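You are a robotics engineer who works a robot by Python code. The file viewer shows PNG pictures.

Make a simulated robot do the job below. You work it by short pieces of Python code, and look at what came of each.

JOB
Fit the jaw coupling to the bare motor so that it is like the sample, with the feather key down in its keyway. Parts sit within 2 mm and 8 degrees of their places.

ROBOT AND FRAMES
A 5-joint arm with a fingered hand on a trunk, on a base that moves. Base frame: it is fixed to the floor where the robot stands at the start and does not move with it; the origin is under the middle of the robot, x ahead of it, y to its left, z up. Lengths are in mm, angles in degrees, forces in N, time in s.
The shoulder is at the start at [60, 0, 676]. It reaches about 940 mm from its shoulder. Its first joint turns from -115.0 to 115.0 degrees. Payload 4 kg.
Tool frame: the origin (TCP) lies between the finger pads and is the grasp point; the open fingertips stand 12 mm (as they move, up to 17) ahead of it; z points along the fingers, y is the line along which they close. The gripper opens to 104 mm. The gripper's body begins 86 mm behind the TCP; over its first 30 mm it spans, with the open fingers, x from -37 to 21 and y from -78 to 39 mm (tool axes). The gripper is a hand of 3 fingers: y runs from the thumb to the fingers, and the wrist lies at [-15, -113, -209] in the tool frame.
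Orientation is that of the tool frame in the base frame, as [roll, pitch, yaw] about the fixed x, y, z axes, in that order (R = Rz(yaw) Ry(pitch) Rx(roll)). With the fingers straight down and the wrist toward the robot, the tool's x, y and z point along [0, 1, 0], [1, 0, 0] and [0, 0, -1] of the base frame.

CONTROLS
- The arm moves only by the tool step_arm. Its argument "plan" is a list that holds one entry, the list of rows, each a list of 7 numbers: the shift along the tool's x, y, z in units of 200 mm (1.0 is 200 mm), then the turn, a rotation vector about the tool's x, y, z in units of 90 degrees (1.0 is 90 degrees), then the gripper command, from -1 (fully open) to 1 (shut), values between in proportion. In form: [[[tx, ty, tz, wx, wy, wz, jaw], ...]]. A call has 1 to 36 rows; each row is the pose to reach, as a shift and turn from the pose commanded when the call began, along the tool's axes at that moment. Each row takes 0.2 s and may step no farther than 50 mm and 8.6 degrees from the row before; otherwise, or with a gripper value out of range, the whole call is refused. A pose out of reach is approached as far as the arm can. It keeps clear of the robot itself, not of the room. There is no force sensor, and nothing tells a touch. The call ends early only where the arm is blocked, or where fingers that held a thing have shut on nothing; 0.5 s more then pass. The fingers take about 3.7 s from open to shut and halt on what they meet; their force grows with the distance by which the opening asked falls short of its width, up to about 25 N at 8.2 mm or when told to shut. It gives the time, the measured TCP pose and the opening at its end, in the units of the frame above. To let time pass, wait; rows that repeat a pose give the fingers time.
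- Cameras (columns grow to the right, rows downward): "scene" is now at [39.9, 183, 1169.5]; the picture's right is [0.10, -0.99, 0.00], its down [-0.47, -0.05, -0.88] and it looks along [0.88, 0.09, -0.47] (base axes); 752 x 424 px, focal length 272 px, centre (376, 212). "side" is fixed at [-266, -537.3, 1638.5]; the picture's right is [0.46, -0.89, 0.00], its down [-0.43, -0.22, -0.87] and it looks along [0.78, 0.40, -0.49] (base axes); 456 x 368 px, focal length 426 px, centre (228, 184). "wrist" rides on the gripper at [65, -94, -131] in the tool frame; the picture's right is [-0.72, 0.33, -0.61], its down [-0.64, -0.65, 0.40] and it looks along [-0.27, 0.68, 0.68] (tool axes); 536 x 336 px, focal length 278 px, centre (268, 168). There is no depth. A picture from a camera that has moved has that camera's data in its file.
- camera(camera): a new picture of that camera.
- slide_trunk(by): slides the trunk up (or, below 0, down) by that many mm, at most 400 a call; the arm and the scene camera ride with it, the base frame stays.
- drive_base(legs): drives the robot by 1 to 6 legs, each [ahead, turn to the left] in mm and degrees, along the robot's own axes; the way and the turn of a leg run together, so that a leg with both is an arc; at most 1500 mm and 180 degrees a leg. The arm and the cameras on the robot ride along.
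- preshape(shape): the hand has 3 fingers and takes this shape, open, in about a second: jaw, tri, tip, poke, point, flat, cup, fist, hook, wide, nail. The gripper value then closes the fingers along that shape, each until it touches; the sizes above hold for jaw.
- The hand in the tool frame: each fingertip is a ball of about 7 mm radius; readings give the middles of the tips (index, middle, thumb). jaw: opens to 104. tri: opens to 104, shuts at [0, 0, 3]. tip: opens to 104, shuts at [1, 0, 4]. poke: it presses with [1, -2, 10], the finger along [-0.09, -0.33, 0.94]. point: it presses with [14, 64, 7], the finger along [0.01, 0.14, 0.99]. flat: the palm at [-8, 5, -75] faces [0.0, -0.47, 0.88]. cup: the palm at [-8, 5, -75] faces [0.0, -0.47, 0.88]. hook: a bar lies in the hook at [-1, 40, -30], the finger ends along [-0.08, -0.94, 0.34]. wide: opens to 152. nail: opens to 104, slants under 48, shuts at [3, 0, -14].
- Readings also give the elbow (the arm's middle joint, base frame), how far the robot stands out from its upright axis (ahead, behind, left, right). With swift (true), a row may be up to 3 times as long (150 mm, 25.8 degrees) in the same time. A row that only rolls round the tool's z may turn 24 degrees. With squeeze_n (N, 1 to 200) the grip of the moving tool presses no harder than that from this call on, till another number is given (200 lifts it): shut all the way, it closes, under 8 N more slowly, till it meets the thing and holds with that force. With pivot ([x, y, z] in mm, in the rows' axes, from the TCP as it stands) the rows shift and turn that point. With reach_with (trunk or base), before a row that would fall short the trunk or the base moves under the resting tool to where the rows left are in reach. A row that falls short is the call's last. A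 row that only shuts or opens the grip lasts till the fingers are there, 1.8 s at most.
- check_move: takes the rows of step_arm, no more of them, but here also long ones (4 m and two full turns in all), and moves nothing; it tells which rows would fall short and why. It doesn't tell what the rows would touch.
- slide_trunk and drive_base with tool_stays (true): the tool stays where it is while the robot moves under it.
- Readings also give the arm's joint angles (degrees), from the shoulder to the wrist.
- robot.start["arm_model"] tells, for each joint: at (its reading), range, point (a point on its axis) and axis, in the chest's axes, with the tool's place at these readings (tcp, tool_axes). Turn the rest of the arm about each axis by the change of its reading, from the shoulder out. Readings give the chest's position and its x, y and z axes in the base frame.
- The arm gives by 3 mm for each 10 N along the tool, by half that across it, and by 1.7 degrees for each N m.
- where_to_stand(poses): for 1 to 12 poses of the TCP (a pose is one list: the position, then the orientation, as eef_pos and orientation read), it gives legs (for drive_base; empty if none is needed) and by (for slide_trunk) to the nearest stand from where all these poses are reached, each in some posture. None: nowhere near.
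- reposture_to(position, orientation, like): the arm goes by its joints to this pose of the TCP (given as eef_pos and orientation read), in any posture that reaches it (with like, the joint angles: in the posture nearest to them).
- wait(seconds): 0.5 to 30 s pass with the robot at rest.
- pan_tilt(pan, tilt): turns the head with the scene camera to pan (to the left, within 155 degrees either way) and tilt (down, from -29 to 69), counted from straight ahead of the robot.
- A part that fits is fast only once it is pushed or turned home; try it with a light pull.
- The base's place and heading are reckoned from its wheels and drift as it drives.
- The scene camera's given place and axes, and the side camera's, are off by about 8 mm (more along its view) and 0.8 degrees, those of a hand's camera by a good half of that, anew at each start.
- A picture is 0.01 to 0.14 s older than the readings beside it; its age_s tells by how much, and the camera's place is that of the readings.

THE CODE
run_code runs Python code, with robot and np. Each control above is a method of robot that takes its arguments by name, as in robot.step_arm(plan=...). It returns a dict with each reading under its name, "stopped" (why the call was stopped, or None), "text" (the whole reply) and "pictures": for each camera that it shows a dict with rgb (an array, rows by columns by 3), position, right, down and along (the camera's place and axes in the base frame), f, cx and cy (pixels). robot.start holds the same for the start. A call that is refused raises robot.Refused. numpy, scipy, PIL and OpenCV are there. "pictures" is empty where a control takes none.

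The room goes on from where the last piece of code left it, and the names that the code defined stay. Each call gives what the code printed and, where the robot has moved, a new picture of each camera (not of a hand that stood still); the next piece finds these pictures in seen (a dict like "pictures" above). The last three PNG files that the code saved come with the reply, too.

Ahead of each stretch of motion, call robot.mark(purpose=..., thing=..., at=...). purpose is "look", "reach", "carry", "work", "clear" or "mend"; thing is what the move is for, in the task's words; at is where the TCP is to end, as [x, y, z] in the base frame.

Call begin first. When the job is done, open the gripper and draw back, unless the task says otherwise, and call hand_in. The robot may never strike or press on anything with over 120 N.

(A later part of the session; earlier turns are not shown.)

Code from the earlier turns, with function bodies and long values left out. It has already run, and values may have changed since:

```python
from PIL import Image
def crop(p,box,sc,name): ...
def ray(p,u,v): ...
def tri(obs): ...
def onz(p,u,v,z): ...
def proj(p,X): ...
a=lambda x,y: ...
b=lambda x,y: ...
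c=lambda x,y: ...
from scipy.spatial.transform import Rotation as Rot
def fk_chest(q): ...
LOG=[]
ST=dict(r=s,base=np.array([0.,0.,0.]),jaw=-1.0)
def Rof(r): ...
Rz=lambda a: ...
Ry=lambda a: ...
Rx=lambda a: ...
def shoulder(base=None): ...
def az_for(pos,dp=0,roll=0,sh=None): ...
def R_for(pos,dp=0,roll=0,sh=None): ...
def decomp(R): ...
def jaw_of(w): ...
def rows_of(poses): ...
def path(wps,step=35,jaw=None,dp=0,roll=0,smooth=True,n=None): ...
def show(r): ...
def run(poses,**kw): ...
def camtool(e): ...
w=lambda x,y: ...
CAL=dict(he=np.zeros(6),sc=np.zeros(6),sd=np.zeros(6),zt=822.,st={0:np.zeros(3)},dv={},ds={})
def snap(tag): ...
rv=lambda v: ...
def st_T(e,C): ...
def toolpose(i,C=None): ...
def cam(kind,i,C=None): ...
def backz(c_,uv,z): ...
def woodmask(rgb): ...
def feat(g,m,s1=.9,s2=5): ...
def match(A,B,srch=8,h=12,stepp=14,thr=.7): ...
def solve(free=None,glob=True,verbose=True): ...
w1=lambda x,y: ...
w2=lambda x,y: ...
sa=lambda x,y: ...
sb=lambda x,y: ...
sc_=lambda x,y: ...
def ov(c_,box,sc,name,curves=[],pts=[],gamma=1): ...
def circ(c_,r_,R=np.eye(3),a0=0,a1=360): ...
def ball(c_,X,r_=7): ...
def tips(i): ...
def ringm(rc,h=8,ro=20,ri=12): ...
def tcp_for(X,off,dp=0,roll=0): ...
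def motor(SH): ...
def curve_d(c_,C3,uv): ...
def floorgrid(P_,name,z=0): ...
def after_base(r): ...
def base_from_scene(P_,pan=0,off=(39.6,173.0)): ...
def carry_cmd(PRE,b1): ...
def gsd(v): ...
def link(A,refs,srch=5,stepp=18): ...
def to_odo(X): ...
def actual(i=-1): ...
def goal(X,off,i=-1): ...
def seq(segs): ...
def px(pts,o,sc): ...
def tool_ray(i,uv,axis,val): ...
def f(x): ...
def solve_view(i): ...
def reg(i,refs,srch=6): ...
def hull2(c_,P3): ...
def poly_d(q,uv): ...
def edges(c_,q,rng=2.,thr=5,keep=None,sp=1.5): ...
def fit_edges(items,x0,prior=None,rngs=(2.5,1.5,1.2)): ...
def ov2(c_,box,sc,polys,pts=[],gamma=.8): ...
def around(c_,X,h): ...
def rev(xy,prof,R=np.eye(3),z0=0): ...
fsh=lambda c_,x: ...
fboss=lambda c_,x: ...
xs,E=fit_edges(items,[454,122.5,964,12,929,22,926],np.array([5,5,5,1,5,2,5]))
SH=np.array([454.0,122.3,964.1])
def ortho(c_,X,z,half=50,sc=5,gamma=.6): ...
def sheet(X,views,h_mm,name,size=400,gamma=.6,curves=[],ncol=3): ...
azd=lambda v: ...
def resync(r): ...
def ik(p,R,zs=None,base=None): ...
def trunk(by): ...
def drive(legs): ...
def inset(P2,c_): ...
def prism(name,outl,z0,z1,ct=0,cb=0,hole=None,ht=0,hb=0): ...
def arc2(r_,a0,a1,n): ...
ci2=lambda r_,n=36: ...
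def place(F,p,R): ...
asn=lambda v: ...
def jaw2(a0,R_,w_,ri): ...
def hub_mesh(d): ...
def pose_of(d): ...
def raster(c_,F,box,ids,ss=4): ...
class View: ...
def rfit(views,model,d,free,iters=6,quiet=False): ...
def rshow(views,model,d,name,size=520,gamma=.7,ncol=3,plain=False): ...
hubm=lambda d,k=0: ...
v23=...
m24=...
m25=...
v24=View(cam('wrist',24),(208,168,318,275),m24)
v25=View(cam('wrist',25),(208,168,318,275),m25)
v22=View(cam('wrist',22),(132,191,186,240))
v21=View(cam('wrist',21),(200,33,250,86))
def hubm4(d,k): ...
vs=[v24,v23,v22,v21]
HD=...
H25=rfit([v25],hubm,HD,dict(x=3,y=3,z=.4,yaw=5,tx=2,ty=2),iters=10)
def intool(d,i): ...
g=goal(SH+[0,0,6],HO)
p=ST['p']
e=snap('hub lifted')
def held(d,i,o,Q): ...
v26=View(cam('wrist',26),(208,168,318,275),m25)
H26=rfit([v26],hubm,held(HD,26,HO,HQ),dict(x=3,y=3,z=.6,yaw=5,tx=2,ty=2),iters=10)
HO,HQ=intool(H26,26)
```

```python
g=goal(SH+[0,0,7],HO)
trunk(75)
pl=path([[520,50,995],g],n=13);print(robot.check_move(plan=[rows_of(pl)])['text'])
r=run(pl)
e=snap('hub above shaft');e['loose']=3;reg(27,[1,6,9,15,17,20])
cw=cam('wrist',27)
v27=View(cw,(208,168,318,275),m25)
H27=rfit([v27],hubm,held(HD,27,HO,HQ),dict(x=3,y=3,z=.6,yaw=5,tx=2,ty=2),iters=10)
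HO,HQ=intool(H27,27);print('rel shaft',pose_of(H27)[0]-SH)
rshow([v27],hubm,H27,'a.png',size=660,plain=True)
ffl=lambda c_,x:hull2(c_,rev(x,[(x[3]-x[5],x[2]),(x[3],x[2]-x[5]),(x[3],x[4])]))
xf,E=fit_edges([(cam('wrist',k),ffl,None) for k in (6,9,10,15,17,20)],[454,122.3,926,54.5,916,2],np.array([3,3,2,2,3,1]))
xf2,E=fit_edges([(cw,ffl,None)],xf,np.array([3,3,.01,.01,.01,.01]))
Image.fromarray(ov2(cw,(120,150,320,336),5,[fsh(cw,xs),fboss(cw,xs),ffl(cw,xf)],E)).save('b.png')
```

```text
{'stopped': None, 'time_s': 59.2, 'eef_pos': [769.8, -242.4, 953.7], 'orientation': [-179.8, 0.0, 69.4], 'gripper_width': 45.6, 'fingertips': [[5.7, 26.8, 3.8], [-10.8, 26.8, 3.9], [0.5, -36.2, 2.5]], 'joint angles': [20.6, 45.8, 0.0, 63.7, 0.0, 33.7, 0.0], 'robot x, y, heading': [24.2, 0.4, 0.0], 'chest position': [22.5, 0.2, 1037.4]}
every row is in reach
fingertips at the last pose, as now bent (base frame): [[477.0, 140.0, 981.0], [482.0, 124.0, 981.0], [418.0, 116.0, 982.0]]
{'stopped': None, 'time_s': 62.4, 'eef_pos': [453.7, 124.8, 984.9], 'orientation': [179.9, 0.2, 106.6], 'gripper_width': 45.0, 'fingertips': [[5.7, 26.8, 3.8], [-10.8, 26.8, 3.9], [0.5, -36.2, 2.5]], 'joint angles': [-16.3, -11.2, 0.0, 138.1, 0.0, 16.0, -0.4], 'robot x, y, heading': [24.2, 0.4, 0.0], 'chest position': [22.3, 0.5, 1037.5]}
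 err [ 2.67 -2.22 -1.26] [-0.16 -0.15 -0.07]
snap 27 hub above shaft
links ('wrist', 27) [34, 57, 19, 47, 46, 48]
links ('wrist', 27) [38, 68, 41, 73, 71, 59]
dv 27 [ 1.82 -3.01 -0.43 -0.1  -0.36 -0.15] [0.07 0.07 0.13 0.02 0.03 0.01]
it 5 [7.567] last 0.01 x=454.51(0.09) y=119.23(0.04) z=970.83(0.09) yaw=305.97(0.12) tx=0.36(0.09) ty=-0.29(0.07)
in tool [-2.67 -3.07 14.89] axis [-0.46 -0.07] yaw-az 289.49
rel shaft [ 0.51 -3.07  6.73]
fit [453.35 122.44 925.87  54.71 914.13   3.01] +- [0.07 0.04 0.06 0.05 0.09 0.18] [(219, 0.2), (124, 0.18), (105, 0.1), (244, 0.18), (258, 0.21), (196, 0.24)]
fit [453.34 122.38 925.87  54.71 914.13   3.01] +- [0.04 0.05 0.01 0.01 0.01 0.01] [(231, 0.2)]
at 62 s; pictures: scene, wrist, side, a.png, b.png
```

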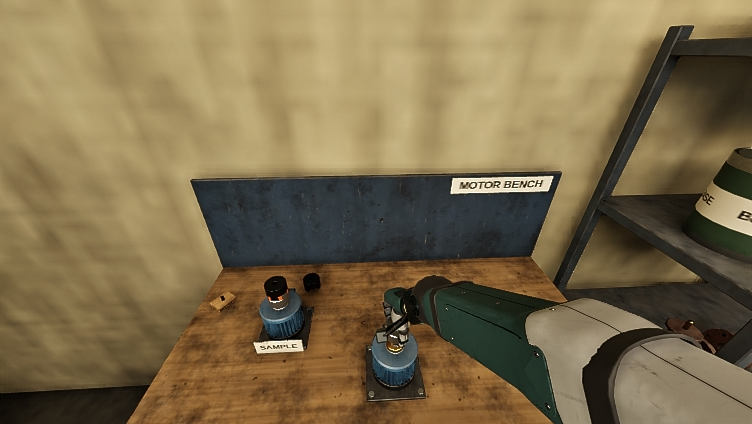

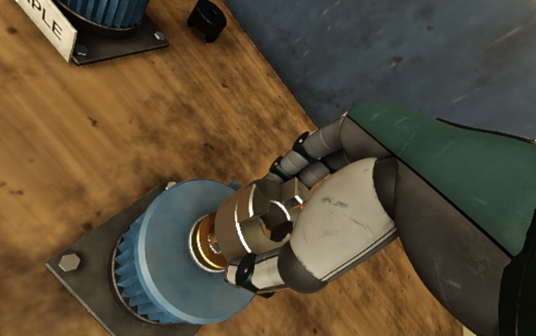

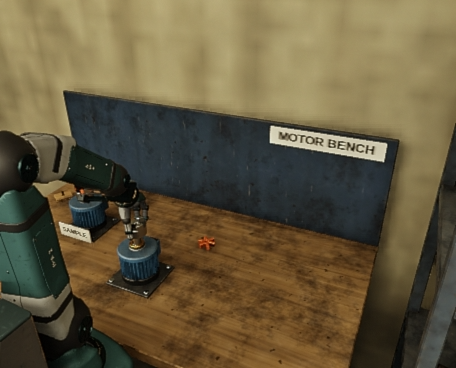

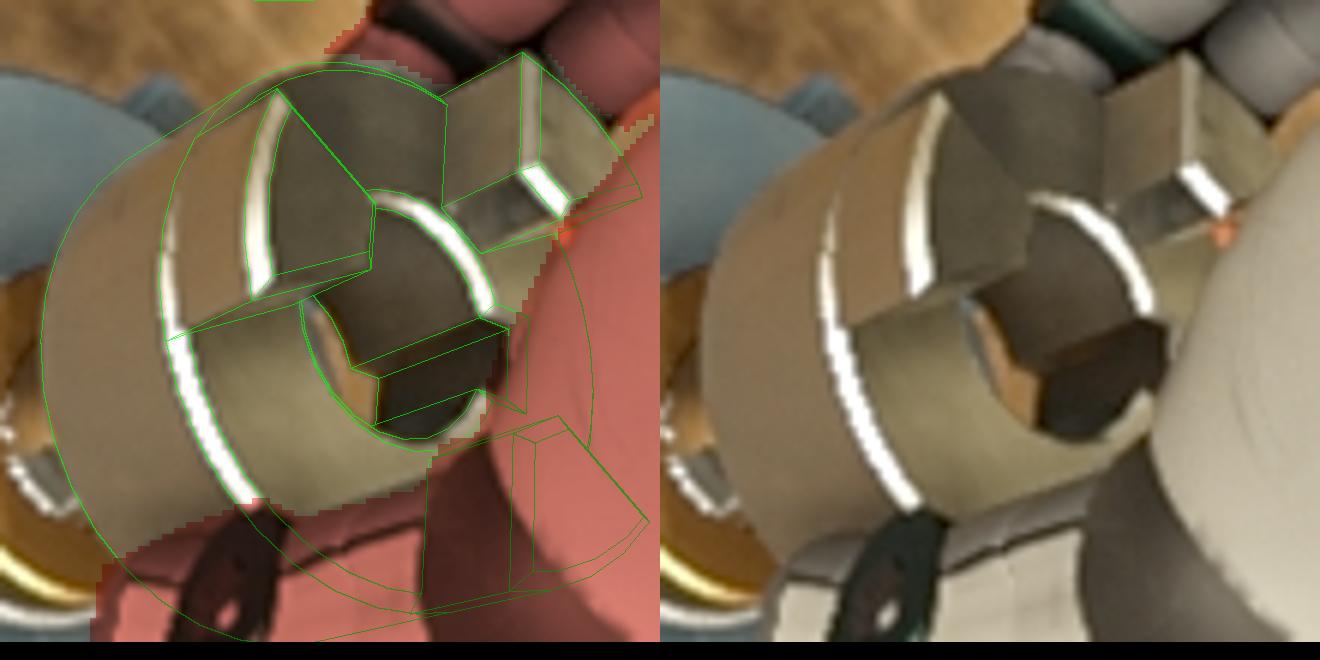

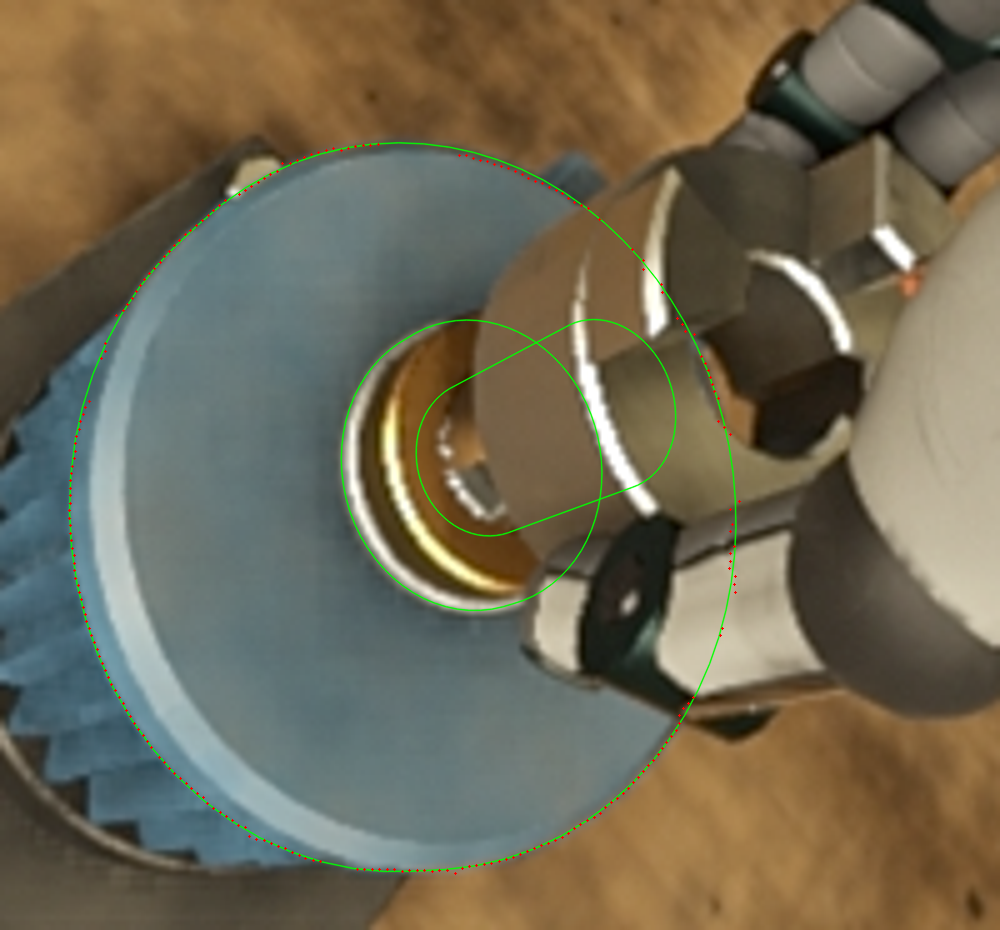

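```python
SH=np.array([453.85,122.3,964.1])
g1=goal(SH+[0,0,3],HO);g2=goal([SH[0],SH[1],955],HO)
r=run(seq([([g1],2,None),([g2],5,None)]))
e=snap('hub entering');e['loose']=3;CAL['dv'][28]=CAL['dv'][27].copy();reg(28,[27,6,15,16,17])
cw=cam('wrist',28)
v28=View(cw,(208,168,318,275),m25)
H28=rfit([v28],hubm,held(HD,28,HO,HQ),dict(x=3,y=3,z=.6,yaw=5,tx=2,ty=2),iters=10)
o,Q=intool(H28,28);print('rel shaft',pose_of(H28)[0]-SH)
rshow([v28],hubm,H28,'a.png',size=660,plain=True)
```

```text
{'stopped': None, 'time_s': 64.2, 'eef_pos': [452.6, 129.1, 970.1], 'orientation': [180.0, 0.1, 107.1], 'gripper_width': 45.1, 'fingertips': [[5.7, 26.8, 3.8], [-10.8, 26.8, 3.9], [-2.5, -34.8, 2.6]], 'joint angles': [-17.0, -9.2, 0.0, 139.2, 0.0, 13.0, -0.2], 'robot x, y, heading': [24.2, 0.4, 0.0], 'chest position': [22.2, 0.1, 1037.5]}
 err [ 2.26 -1.01 -0.23] [-0.1  -0.03 -0.03]
snap 28 hub entering
links ('wrist', 28) [85, 74, 70, 70, 87]
links ('wrist', 28) [88, 74, 70, 68, 87]
dv 28 [ 1.85 -1.49 -0.33 -0.05 -0.23 -0.04] [0.05 0.06 0.1  0.02 0.02 0.01]
it 9 [8.731] last 0.15 x=453.87(0.09) y=122.58(0.05) z=955.28(0.09) yaw=307.75(0.13) tx=-1.47(0.10) ty=-0.64(0.07)
in tool [-3.88 -3.42 14.72] axis [1.47 0.02] yaw-az 290.7
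rel shaft [ 0.02  0.28 -8.82]
at 64 s; pictures: scene, wrist, side, a.png
```

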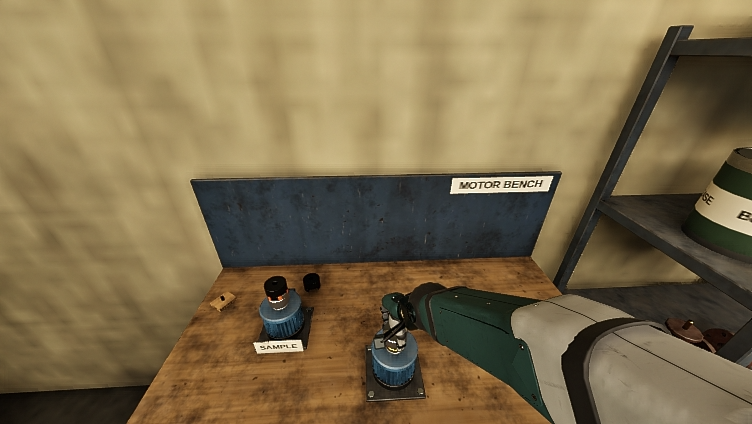

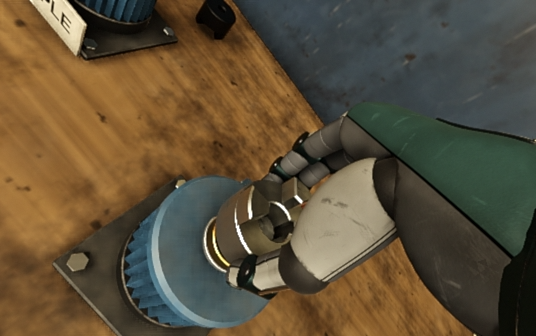

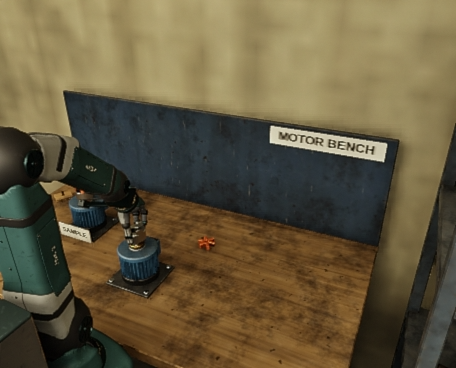

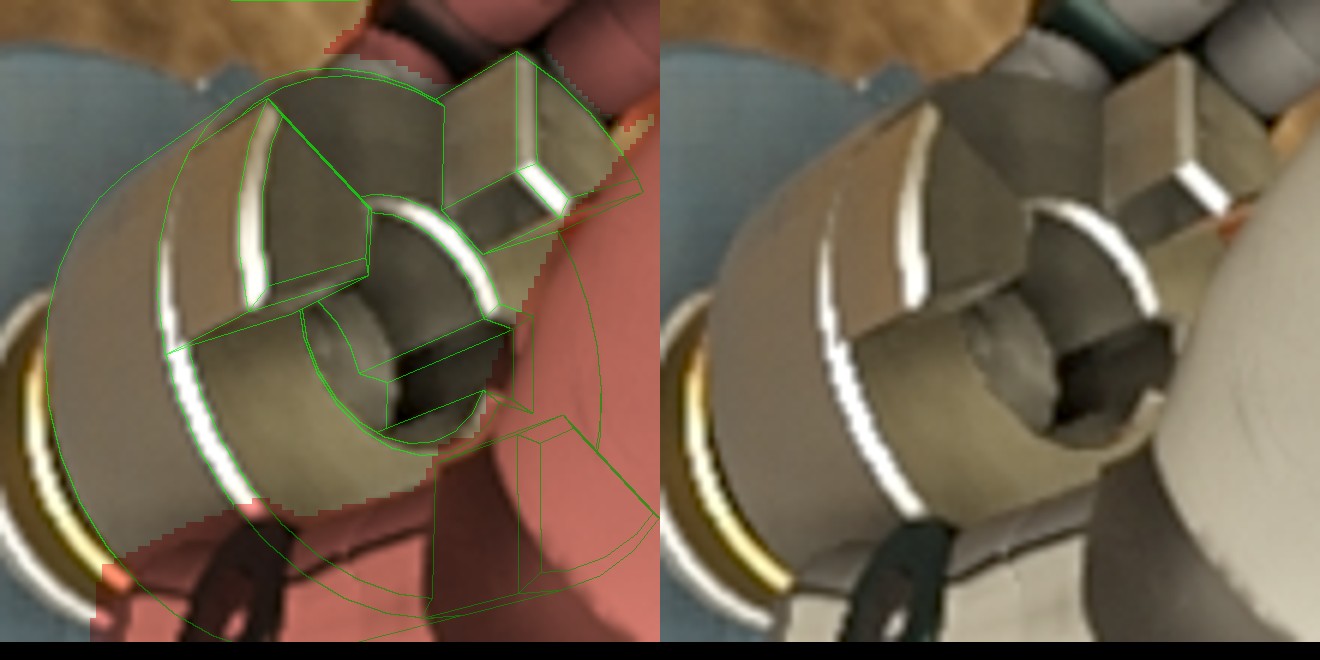

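```python
g2=goal([SH[0],SH[1],939.0],HO);print(g2-ST['p'])
r=run(path([[g2[0],g2[1],ST['p'][2]-4],g2],n=5))
e=snap('hub down');e['loose']=3;CAL['dv'][29]=CAL['dv'][28].copy();reg(29,[28,9,15,16,17])
cw=cam('wrist',29)
def shaft_mesh(d):
    a_=asn(d['skw']/d['sr']);o=np.vstack([arc2(d['sr'],a_,360-a_,22),[[d['skd'],-d['skw']],[d['skd'],d['skw']]]])
    return place(prism('sh',o,-24,0,d['sc']),np.array([d['sx'],d['sy'],d['sz']]),Rz(d['syaw']))
HD.update(sx=SH[0],sy=SH[1],sz=SH[2],syaw=183.5,sr=11.8,skw=4.1,skd=8.,sc=1.5)
hubsh=lambda d,k=0:hubm(d)+shaft_mesh(d)
v29=View(cw,(208,168,318,275),m25)
H29=rfit([v29],hubsh,held(HD,29,HO,HQ),dict(x=3,y=3,z=.6,yaw=5,tx=2,ty=2),iters=10)
o,Q=intool(H29,29);print('rel shaft',pose_of(H29)[0]-SH)
rshow([v29],hubsh,H29,'a.png',size=660,plain=True)
```

```text
[  0.01  -1.54 -16.11]
{'stopped': None, 'time_s': 65.4, 'eef_pos': [452.4, 128.6, 953.9], 'orientation': [179.9, -0.1, 106.8], 'gripper_width': 44.4, 'fingertips': [[5.7, 26.8, 3.8], [-10.7, 27.4, 5.6], [-0.8, -36.2, 3.5]], 'joint angles': [-16.9, -7.4, 0.0, 140.6, 0.0, 9.7, 0.0], 'robot x, y, heading': [24.3, 0.4, 0.0], 'chest position': [22.3, 0.3, 1037.5]}
 err [ 2.05  0.04 -0.33] [ 0.12 -0.07 -0.12]
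snap 29 hub down
links ('wrist', 29) [94, 49, 82, 76, 85]
links ('wrist', 29) [93, 55, 90, 78, 87]
dv 29 [ 1.7  -0.88  0.31  0.14 -0.28 -0.21] [0.04 0.05 0.09 0.02 0.02 0.01]
it 9 [6.886] last 0.1 x=453.83(0.09) y=122.34(0.05) z=939.53(0.09) yaw=306.78(0.13) tx=0.06(0.09) ty=0.04(0.07)
in tool [-3.3  -3.13 14.98] axis [-0.02  0.33] yaw-az 290.12
rel shaft [ -0.02   0.04 -24.57]
at 65 s; pictures: scene, wrist, side, a.png
```

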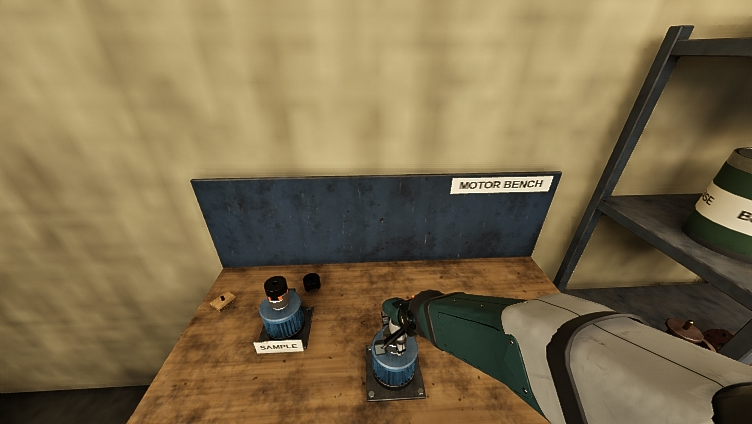

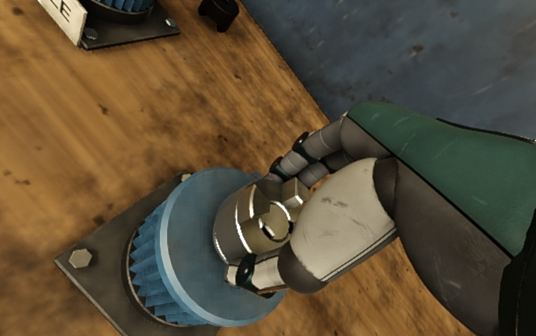

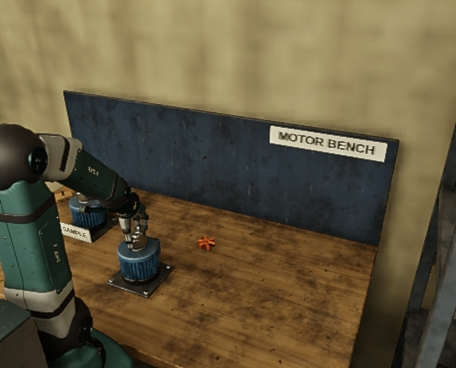

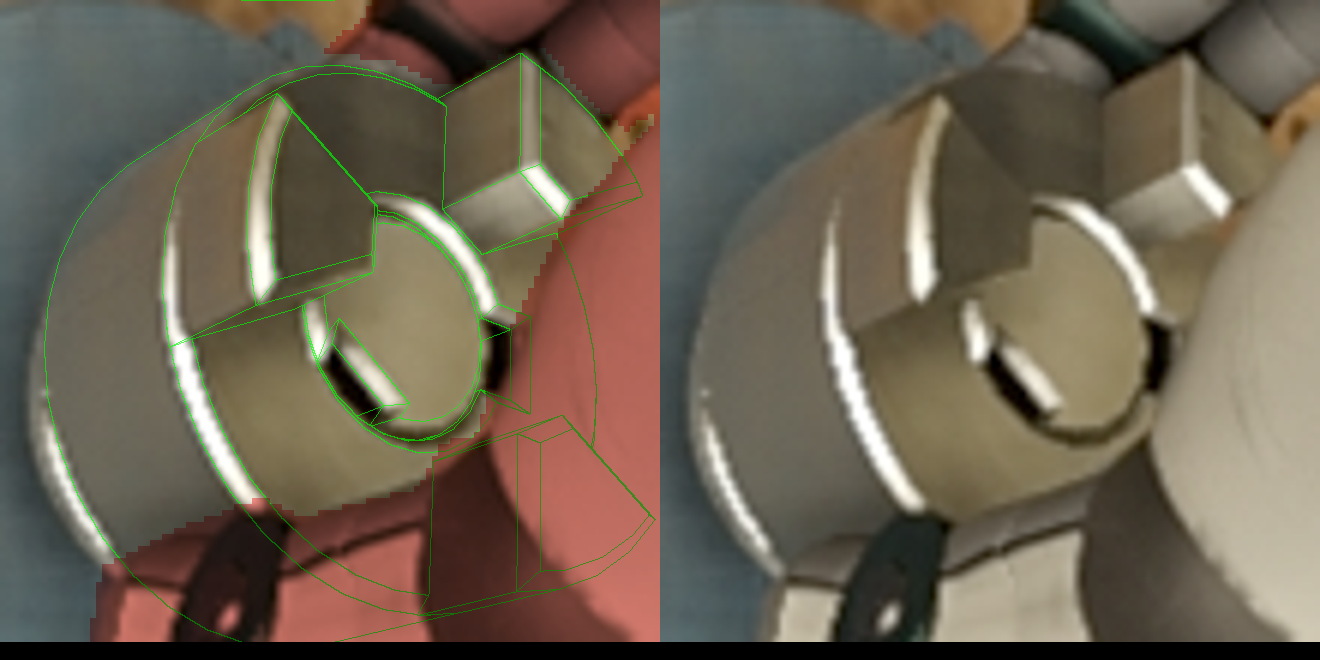

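```python
def polar(a_,r_,z): return np.array([SH[0]+r_*np.cos(np.radians(a_)),SH[1]+r_*np.sin(np.radians(a_)),z])
PK=np.array([1.6,.3,3.4])
p=ST['p'];g=goal(polar(64,21.5,997),PK)
robot.mark(purpose='clear',thing='steel coupling hub',at=list(map(float,g)))
pl=[(p,ST['R'],jaw_of(70))]+path([p+[0,0,42],g],jaw=jaw_of(70),n=5);print(robot.check_move(plan=[rows_of(pl)])['text'])
r=run(pl)
robot.mark(purpose='reach',thing='jaw of the steel coupling hub',at=[float(g[0]),float(g[1]),977.])
r=robot.preshape(shape='poke');show(r);ST['r']=r;ST['jaw']=-1.
e=snap('poke over hub');e['loose']=3;CAL['dv'][30]=CAL['dv'][29].copy();reg(30,[27,28,6,15,17])
cw=cam('wrist',30);_=ov(cw,(185,150,345,300),6,'a.png',[ball(cw,t) for t in tips(30)],tips(30),gamma=.75)
_=ov(cam('side',30),(105,195,175,265),12,'b.png',gamma=.75)
```

```text
every row is in reach
fingertips at the last pose, as now bent (base frame): [[484.0, 156.0, 995.0], [489.0, 140.0, 994.0], [426.0, 130.0, 996.0]]
{'stopped': None, 'time_s': 67.6, 'eef_pos': [459.4, 142.0, 999.6], 'orientation': [179.9, -0.1, 108.4], 'gripper_width': 71.7, 'fingertips': [[6.0, 41.9, 4.6], [-11.6, 42.0, 4.7], [-0.2, -43.4, 3.4]], 'joint angles': [-18.3, -10.4, 0.0, 134.6, 0.0, 18.7, 0.0], 'robot x, y, heading': [24.2, 0.4, 0.0], 'chest position': [22.1, 0.5, 1037.5]}
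 err [ 1.4  -0.21 -0.49] [ 0.13 -0.06 -0.06]
{'stopped': None, 'time_s': 69.2, 'eef_pos': [459.2, 142.2, 999.7], 'orientation': [179.8, -0.1, 108.4], 'gripper_width': 0.0, 'fingertips': [[2.1, 3.0, 4.0], [-9.4, -2.8, -45.0], [12.2, 1.1, -36.0]], 'joint angles': [-18.4, -10.4, 0.0, 134.7, 0.0, 18.6, 0.1], 'robot x, y, heading': [24.2, 0.4, 0.0], 'chest position': [22.0, 0.4, 1037.5]}
snap 30 poke over hub
links ('wrist', 30) [72, 84, 75, 64, 63]
links ('wrist', 30) [82, 88, 79, 70, 68]
dv 30 [ 2.04 -0.77  0.42  0.19 -0.3  -0.25] [0.07 0.07 0.11 0.02 0.03 0.01]
at 69 s; pictures: scene, wrist, side, a.png, b.png
```

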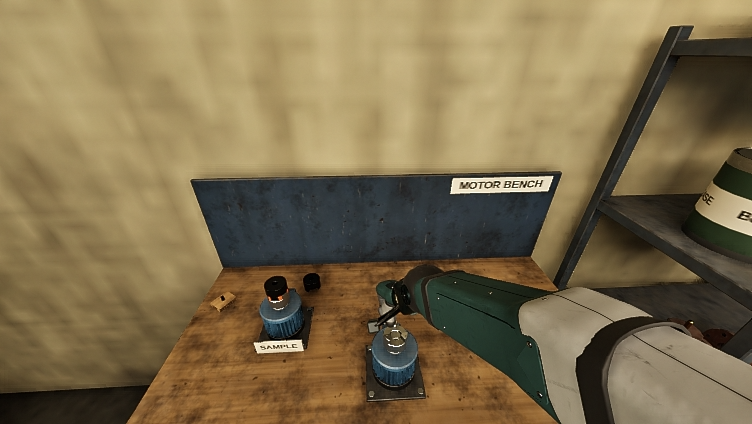

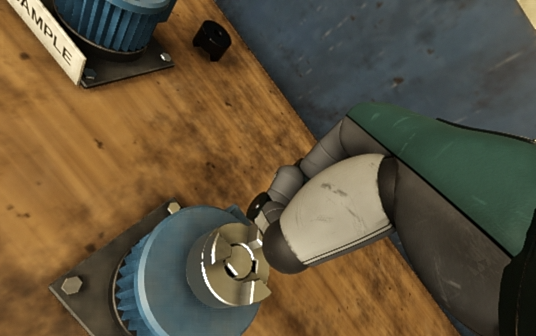

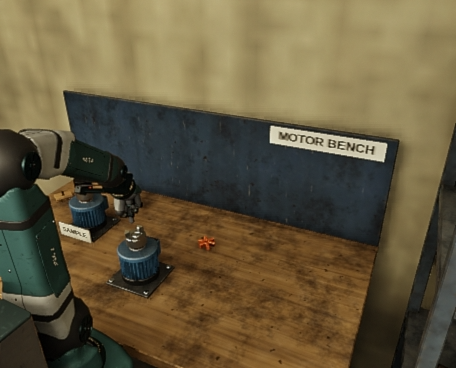

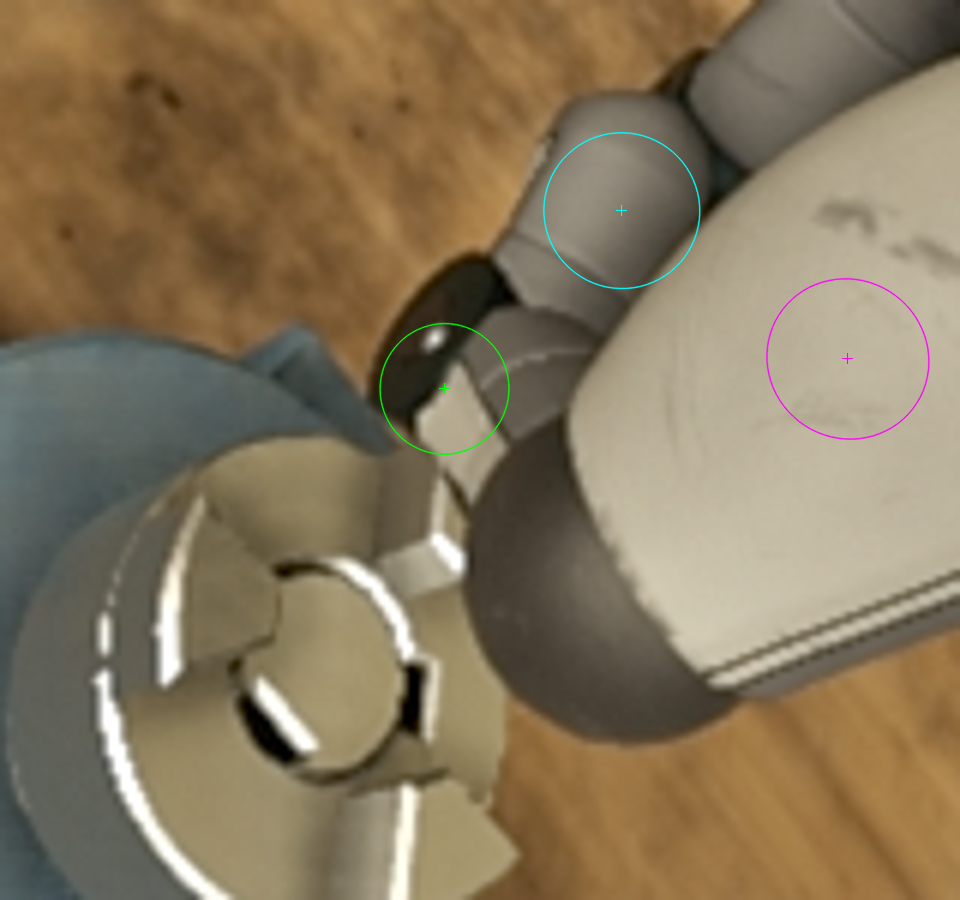

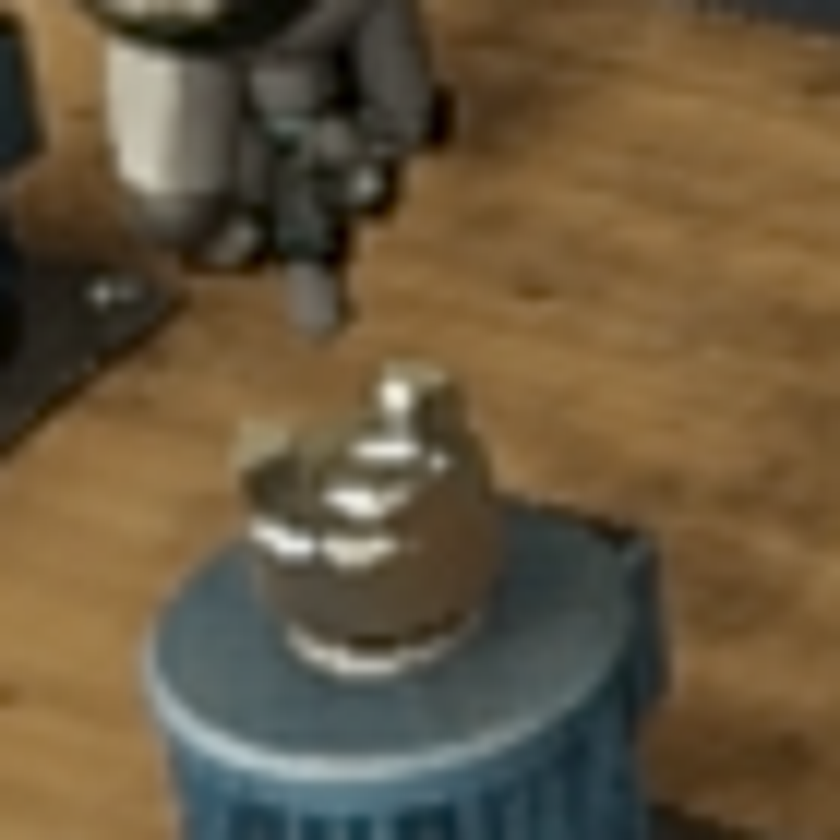

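```python
mpk=[px([(360,400),(385,315),(470,245),(560,90),(960,0),(960,630),(750,705),(640,755),(560,740),(490,690),(455,600),(460,520),(425,470),(380,440)],(185,150),6)]
v30=View(cam('wrist',30),(182,215,278,314),mpk)
H30=rfit([v30],hubsh,{**H29,'tx':0,'ty':0},dict(x=1,y=1,z=.3,yaw=5,sx=1,sy=1,syaw=3,skw=.5,skd=.5,kw=.5,kd=.5,rb=.3,sr=.2),iters=12)
rshow([v30],hubsh,H30,'a.png',size=700,plain=True)
def shring(d,k):
    d={**d,'sx':d['sx']+d.get(f'x{k}',0),'sy':d['sy']+d.get(f'y{k}',0)}
    F=shaft_mesh(d)+place(prism('lo',ci2(d['sr']),-34.3,-24),np.array([d['sx'],d['sy'],d['sz']]),np.eye(3))
    zr=[945.3,929.8,None,None,None][k]
    if zr: F+=place(prism('ring',ci2(21),0,10,1.2,1.2,ci2(12.2),1.2,1.2),np.array([d['sx'],d['sy'],zr]),np.eye(3))
    return F
vs=[View(cam('wrist',k),around(cam('wrist',k),SH-[0,0,dz],h),cell=6) for k,dz,h in ((16,2,24),(17,5,22),(6,8,20),(9,10,27),(10,10,32))]
S_=rfit(vs,shring,{**H30,**{f'{a_}{k}':0 for a_ in 'xy' for k in range(5)}},dict(sx=1,sy=1,sz=.5,syaw=3,skw=.5,skd=.5,sr=.2,sc=.3,**{f'{a_}{k}':.3 for a_ in 'xy' for k in range(1,5)}),iters=10)
rshow(vs,shring,S_,'b.png',size=450)
```

```text
it 11 [5.505] last 0.09 x=453.76(0.04) y=122.40(0.03) z=939.77(0.08) yaw=306.87(0.11) sx=454.77(0.08) sy=121.87(0.05) syaw=182.34(0.43) skw=4.31(0.06) skd=9.12(0.08) kw=3.86(0.07) kd=15.11(0.06) rb=11.98(0.04) sr=11.43(0.05)
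it 9 [7.607, 5.11, 6.988, 3.423, 2.965] last 0.13 sx=453.61(0.05) sy=122.27(0.04) sz=964.30(0.03) syaw=183.83(0.21) skw=4.16(0.03) skd=8.01(0.05) sr=12.05(0.03) sc=1.34(0.02) x1=-0.00(0.04) x2=0.07(0.05) x3=-0.13(0.20) x4=0.07(0.24) y1=-0.09(0.05) y2=-0.03(0.05) y3=0.07(0.08) y4=-0.02(0.07)
at 69 s; pictures: a.png, b.png
```

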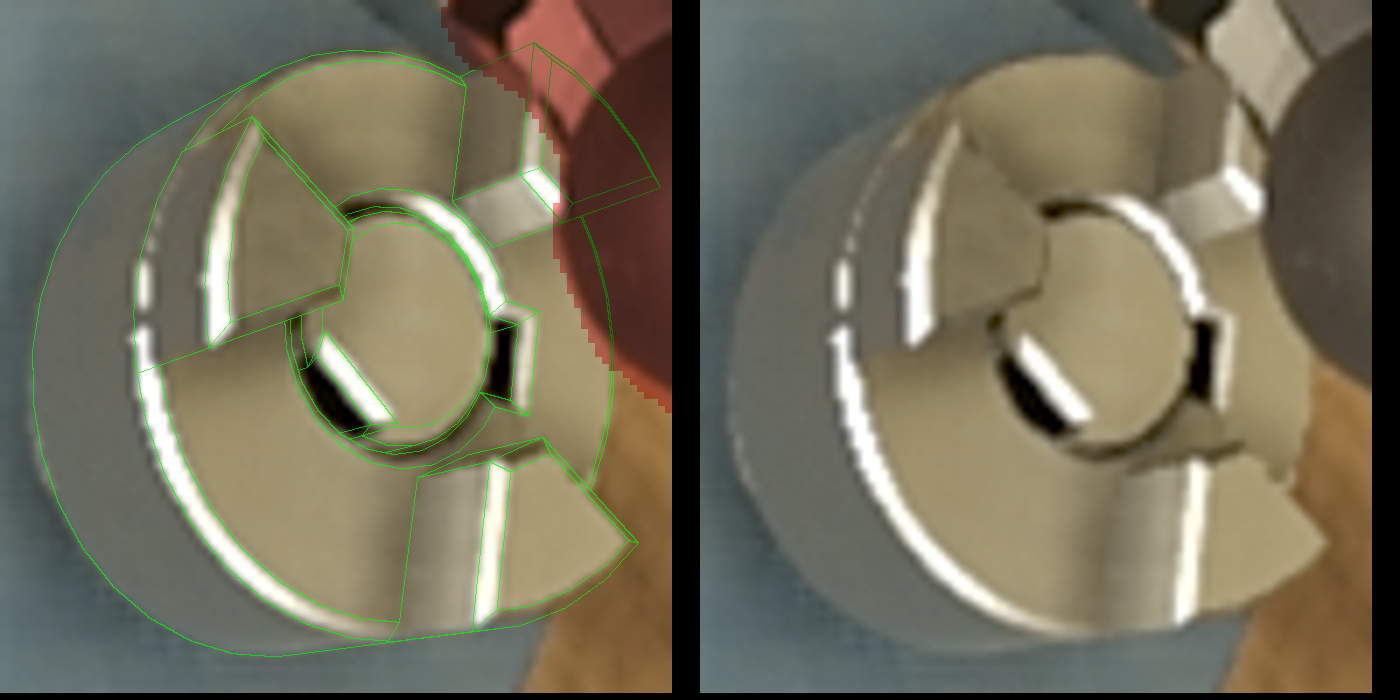

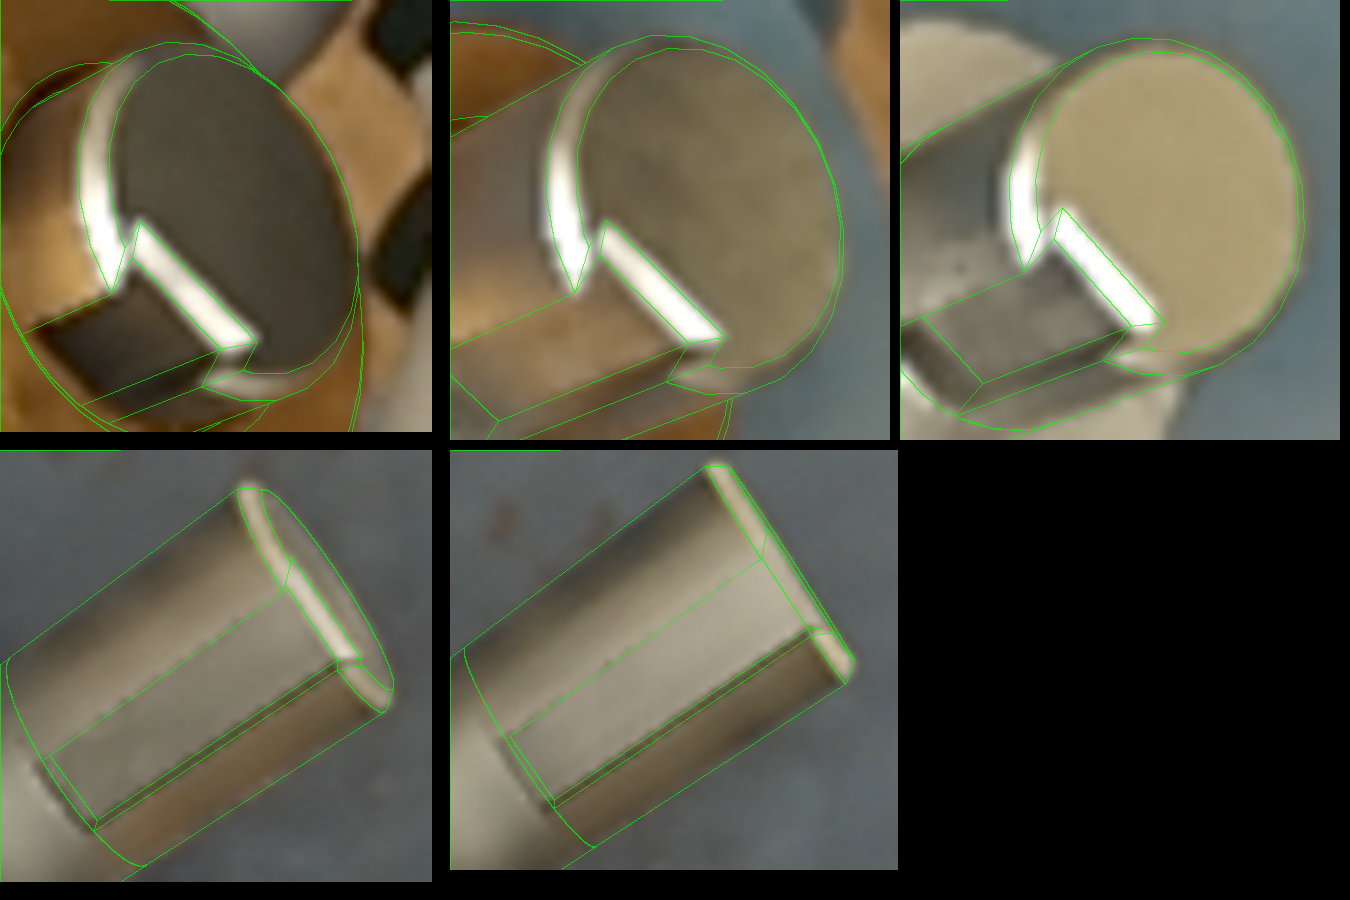

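```python
SH=np.array([453.7,122.3,964.3]);HD.update(sx=SH[0],sy=SH[1],sz=SH[2],syaw=183.7,sr=11.95,skw=4.15,skd=8.,sc=1.4,kd=15.4,kw=4.1,rb=12.15)
PK=np.array([1.9,1.8,3.8]);zb=973.3
gs=[goal(polar(a_,21.5,zb),PK) for a_ in np.linspace(60,-70,20)]
robot.mark(purpose='work',thing='steel coupling hub (turn its keyway to the shaft keyway)',at=list(map(float,gs[-1])))
pl=seq([([gs[0]],3,None),(gs[1:],14,None,dict(smooth=False))]);print(robot.check_move(plan=[rows_of(pl)])['text'])
r=run(pl)
e=snap('dialled');e['loose']=3;CAL['dv'][31]=CAL['dv'][30].copy();reg(31,[27,28,30,15,17])
cw=cam('wrist',31)
v31=View(cw,around(cw,SH-[0,0,3],54),mpk)
H31=rfit([v31],hubsh,{**HD,'x':SH[0],'y':SH[1],'z':939.7,'yaw':193},dict(x=1,y=1,z=.3,yaw=15),iters=14)
rshow([v31],hubsh,H31,'a.png',size=760,plain=True)
p,R=actual();b_=p+R@PK-SH;print('ball',azd(b_),np.hypot(*b_[:2]),b_[2])
```

```text
every row is in reach
fingertips at the last pose, as now bent (base frame): [[458.0, 104.0, 972.0], [455.0, 92.0, 1021.0], [454.0, 115.0, 1013.0]]
{'stopped': None, 'time_s': 73.1, 'eef_pos': [456.4, 102.5, 978.1], 'orientation': [-179.9, -0.2, 102.8], 'gripper_width': 0.0, 'fingertips': [[0.6, 6.2, 5.2], [-8.5, -3.7, -47.2], [6.0, -2.0, -40.8]], 'joint angles': [-13.0, -10.8, 0.0, 139.2, 0.0, 14.6, 0.2], 'robot x, y, heading': [24.3, 0.4, 0.0], 'chest position': [22.2, 0.6, 1037.5]}
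 err [2.47 0.57 1.43] [ 0.17  0.14 -0.18]
snap 31 dialled
links ('wrist', 31) [52, 62, 48, 72, 71]
links ('wrist', 31) [60, 74, 55, 90, 89]
dv 31 [ 2.15 -0.34  0.97  0.15 -0.13 -0.27] [0.06 0.08 0.11 0.02 0.02 0.01]
it 13 [7.012] last 0.63 x=453.91(0.05) y=121.92(0.02) z=939.17(0.07) yaw=206.92(0.08)
ball -69.33016835679288 21.13693183897783 9.54651479475774
at 73 s; pictures: scene, wrist, side, a.png
```

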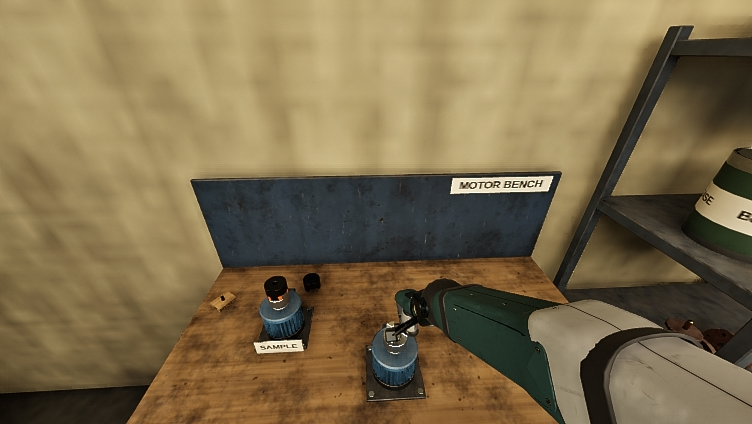

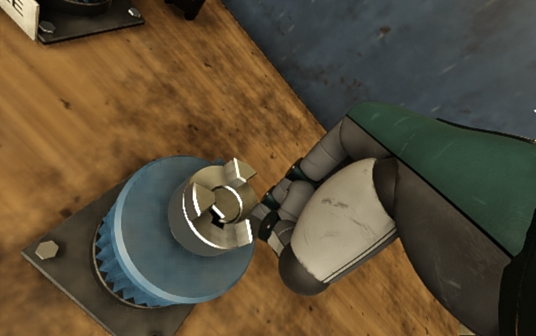

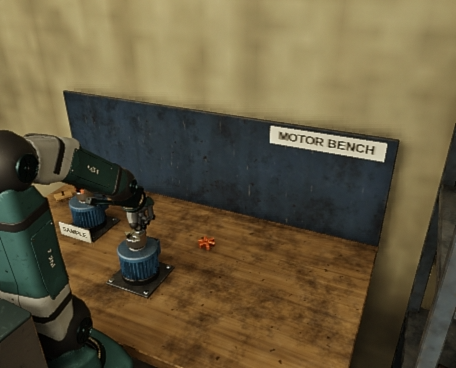

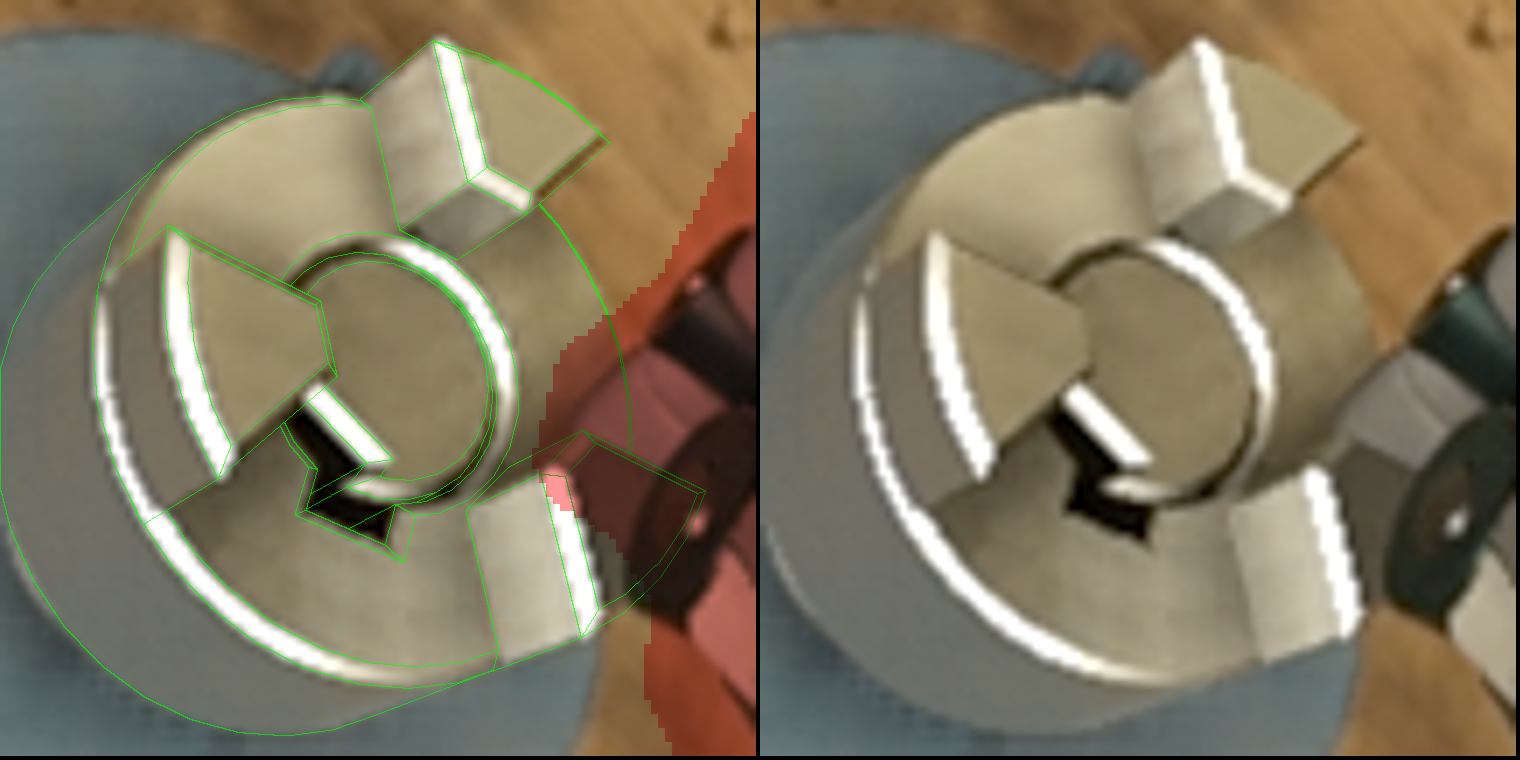

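```python
mpk=[px([(1320,440),(1340,385),(1395,335),(1430,260),(1520,210),(1520,760),(1440,700),(1400,620),(1385,590),(1390,520),(1405,480),(1350,445)],np.array(v31.box[:2])-[760/7,0],7)]
v31=View(cw,v31.box,mpk)
H31=rfit([v31],hubsh,H31,dict(x=1,y=1,z=.3,yaw=15),iters=14)
PK=np.array([.9,5.8,4.8])
def dial(da,n):
    p,R=actual();b_=p+R@PK-SH;a0=azd(b_);r0=np.hypot(*b_[:2]);print('ball',a0,r0,b_[2])
    gs=[goal(polar(a0+da*t,r0+(21.8-r0)*t*min(1,abs(da)/20),SH[2]+b_[2]),PK) for t in np.linspace(0,1,7)[1:]]
    return run(path(gs,n=n,smooth=False))
def hublook(y0):
    e=snap('dialled');e['loose']=3;i=len(LOG)-1;CAL['dv'][i]=CAL['dv'][i-1].copy();reg(i,[i-1,28,30,15,17])
    cw=cam('wrist',i);v=View(cw,around(cw,SH-[0,0,3],54),mpk)
    H=rfit([v],hubsh,{**H31,'yaw':y0},dict(x=1,y=1,z=.3,yaw=15),iters=18)
    rshow([v],hubsh,H,'a.png',size=760,plain=True);return H
dial(-19.5,4);H32=hublook(H31['yaw']-19)
```

```text
it 3 [6.755] last 0.03 x=453.85(0.05) y=121.85(0.02) z=939.30(0.07) yaw=207.24(0.07)
ball -59.75950571887091 23.003154426679917 8.555444652564802
{'stopped': None, 'time_s': 74.6, 'eef_pos': [449.8, 99.6, 975.5], 'orientation': [-179.8, -0.1, 102.8], 'gripper_width': 0.0, 'fingertips': [[2.4, -0.8, 2.9], [-8.5, -3.7, -47.2], [6.0, -2.0, -40.8]], 'joint angles': [-12.9, -12.0, 0.0, 140.6, 0.0, 14.6, 0.1], 'robot x, y, heading': [24.2, 0.4, 0.0], 'chest position': [22.1, 0.4, 1037.5]}
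 err [ 3.39 -0.74 -1.17] [ 0.05  0.22 -0.2 ]
snap 32 dialled
links ('wrist', 32) [73, 66, 53, 75, 75]
links ('wrist', 32) [94, 68, 58, 81, 81]
dv 32 [ 2.28 -0.77 -0.56  0.11 -0.05 -0.28] [0.05 0.06 0.1  0.01 0.02 0.01]
it 17 [6.579] last 0.65 x=453.94(0.05) y=122.07(0.02) z=939.20(0.08) yaw=171.52(0.12)
at 75 s; pictures: scene, wrist, side, a.png
```

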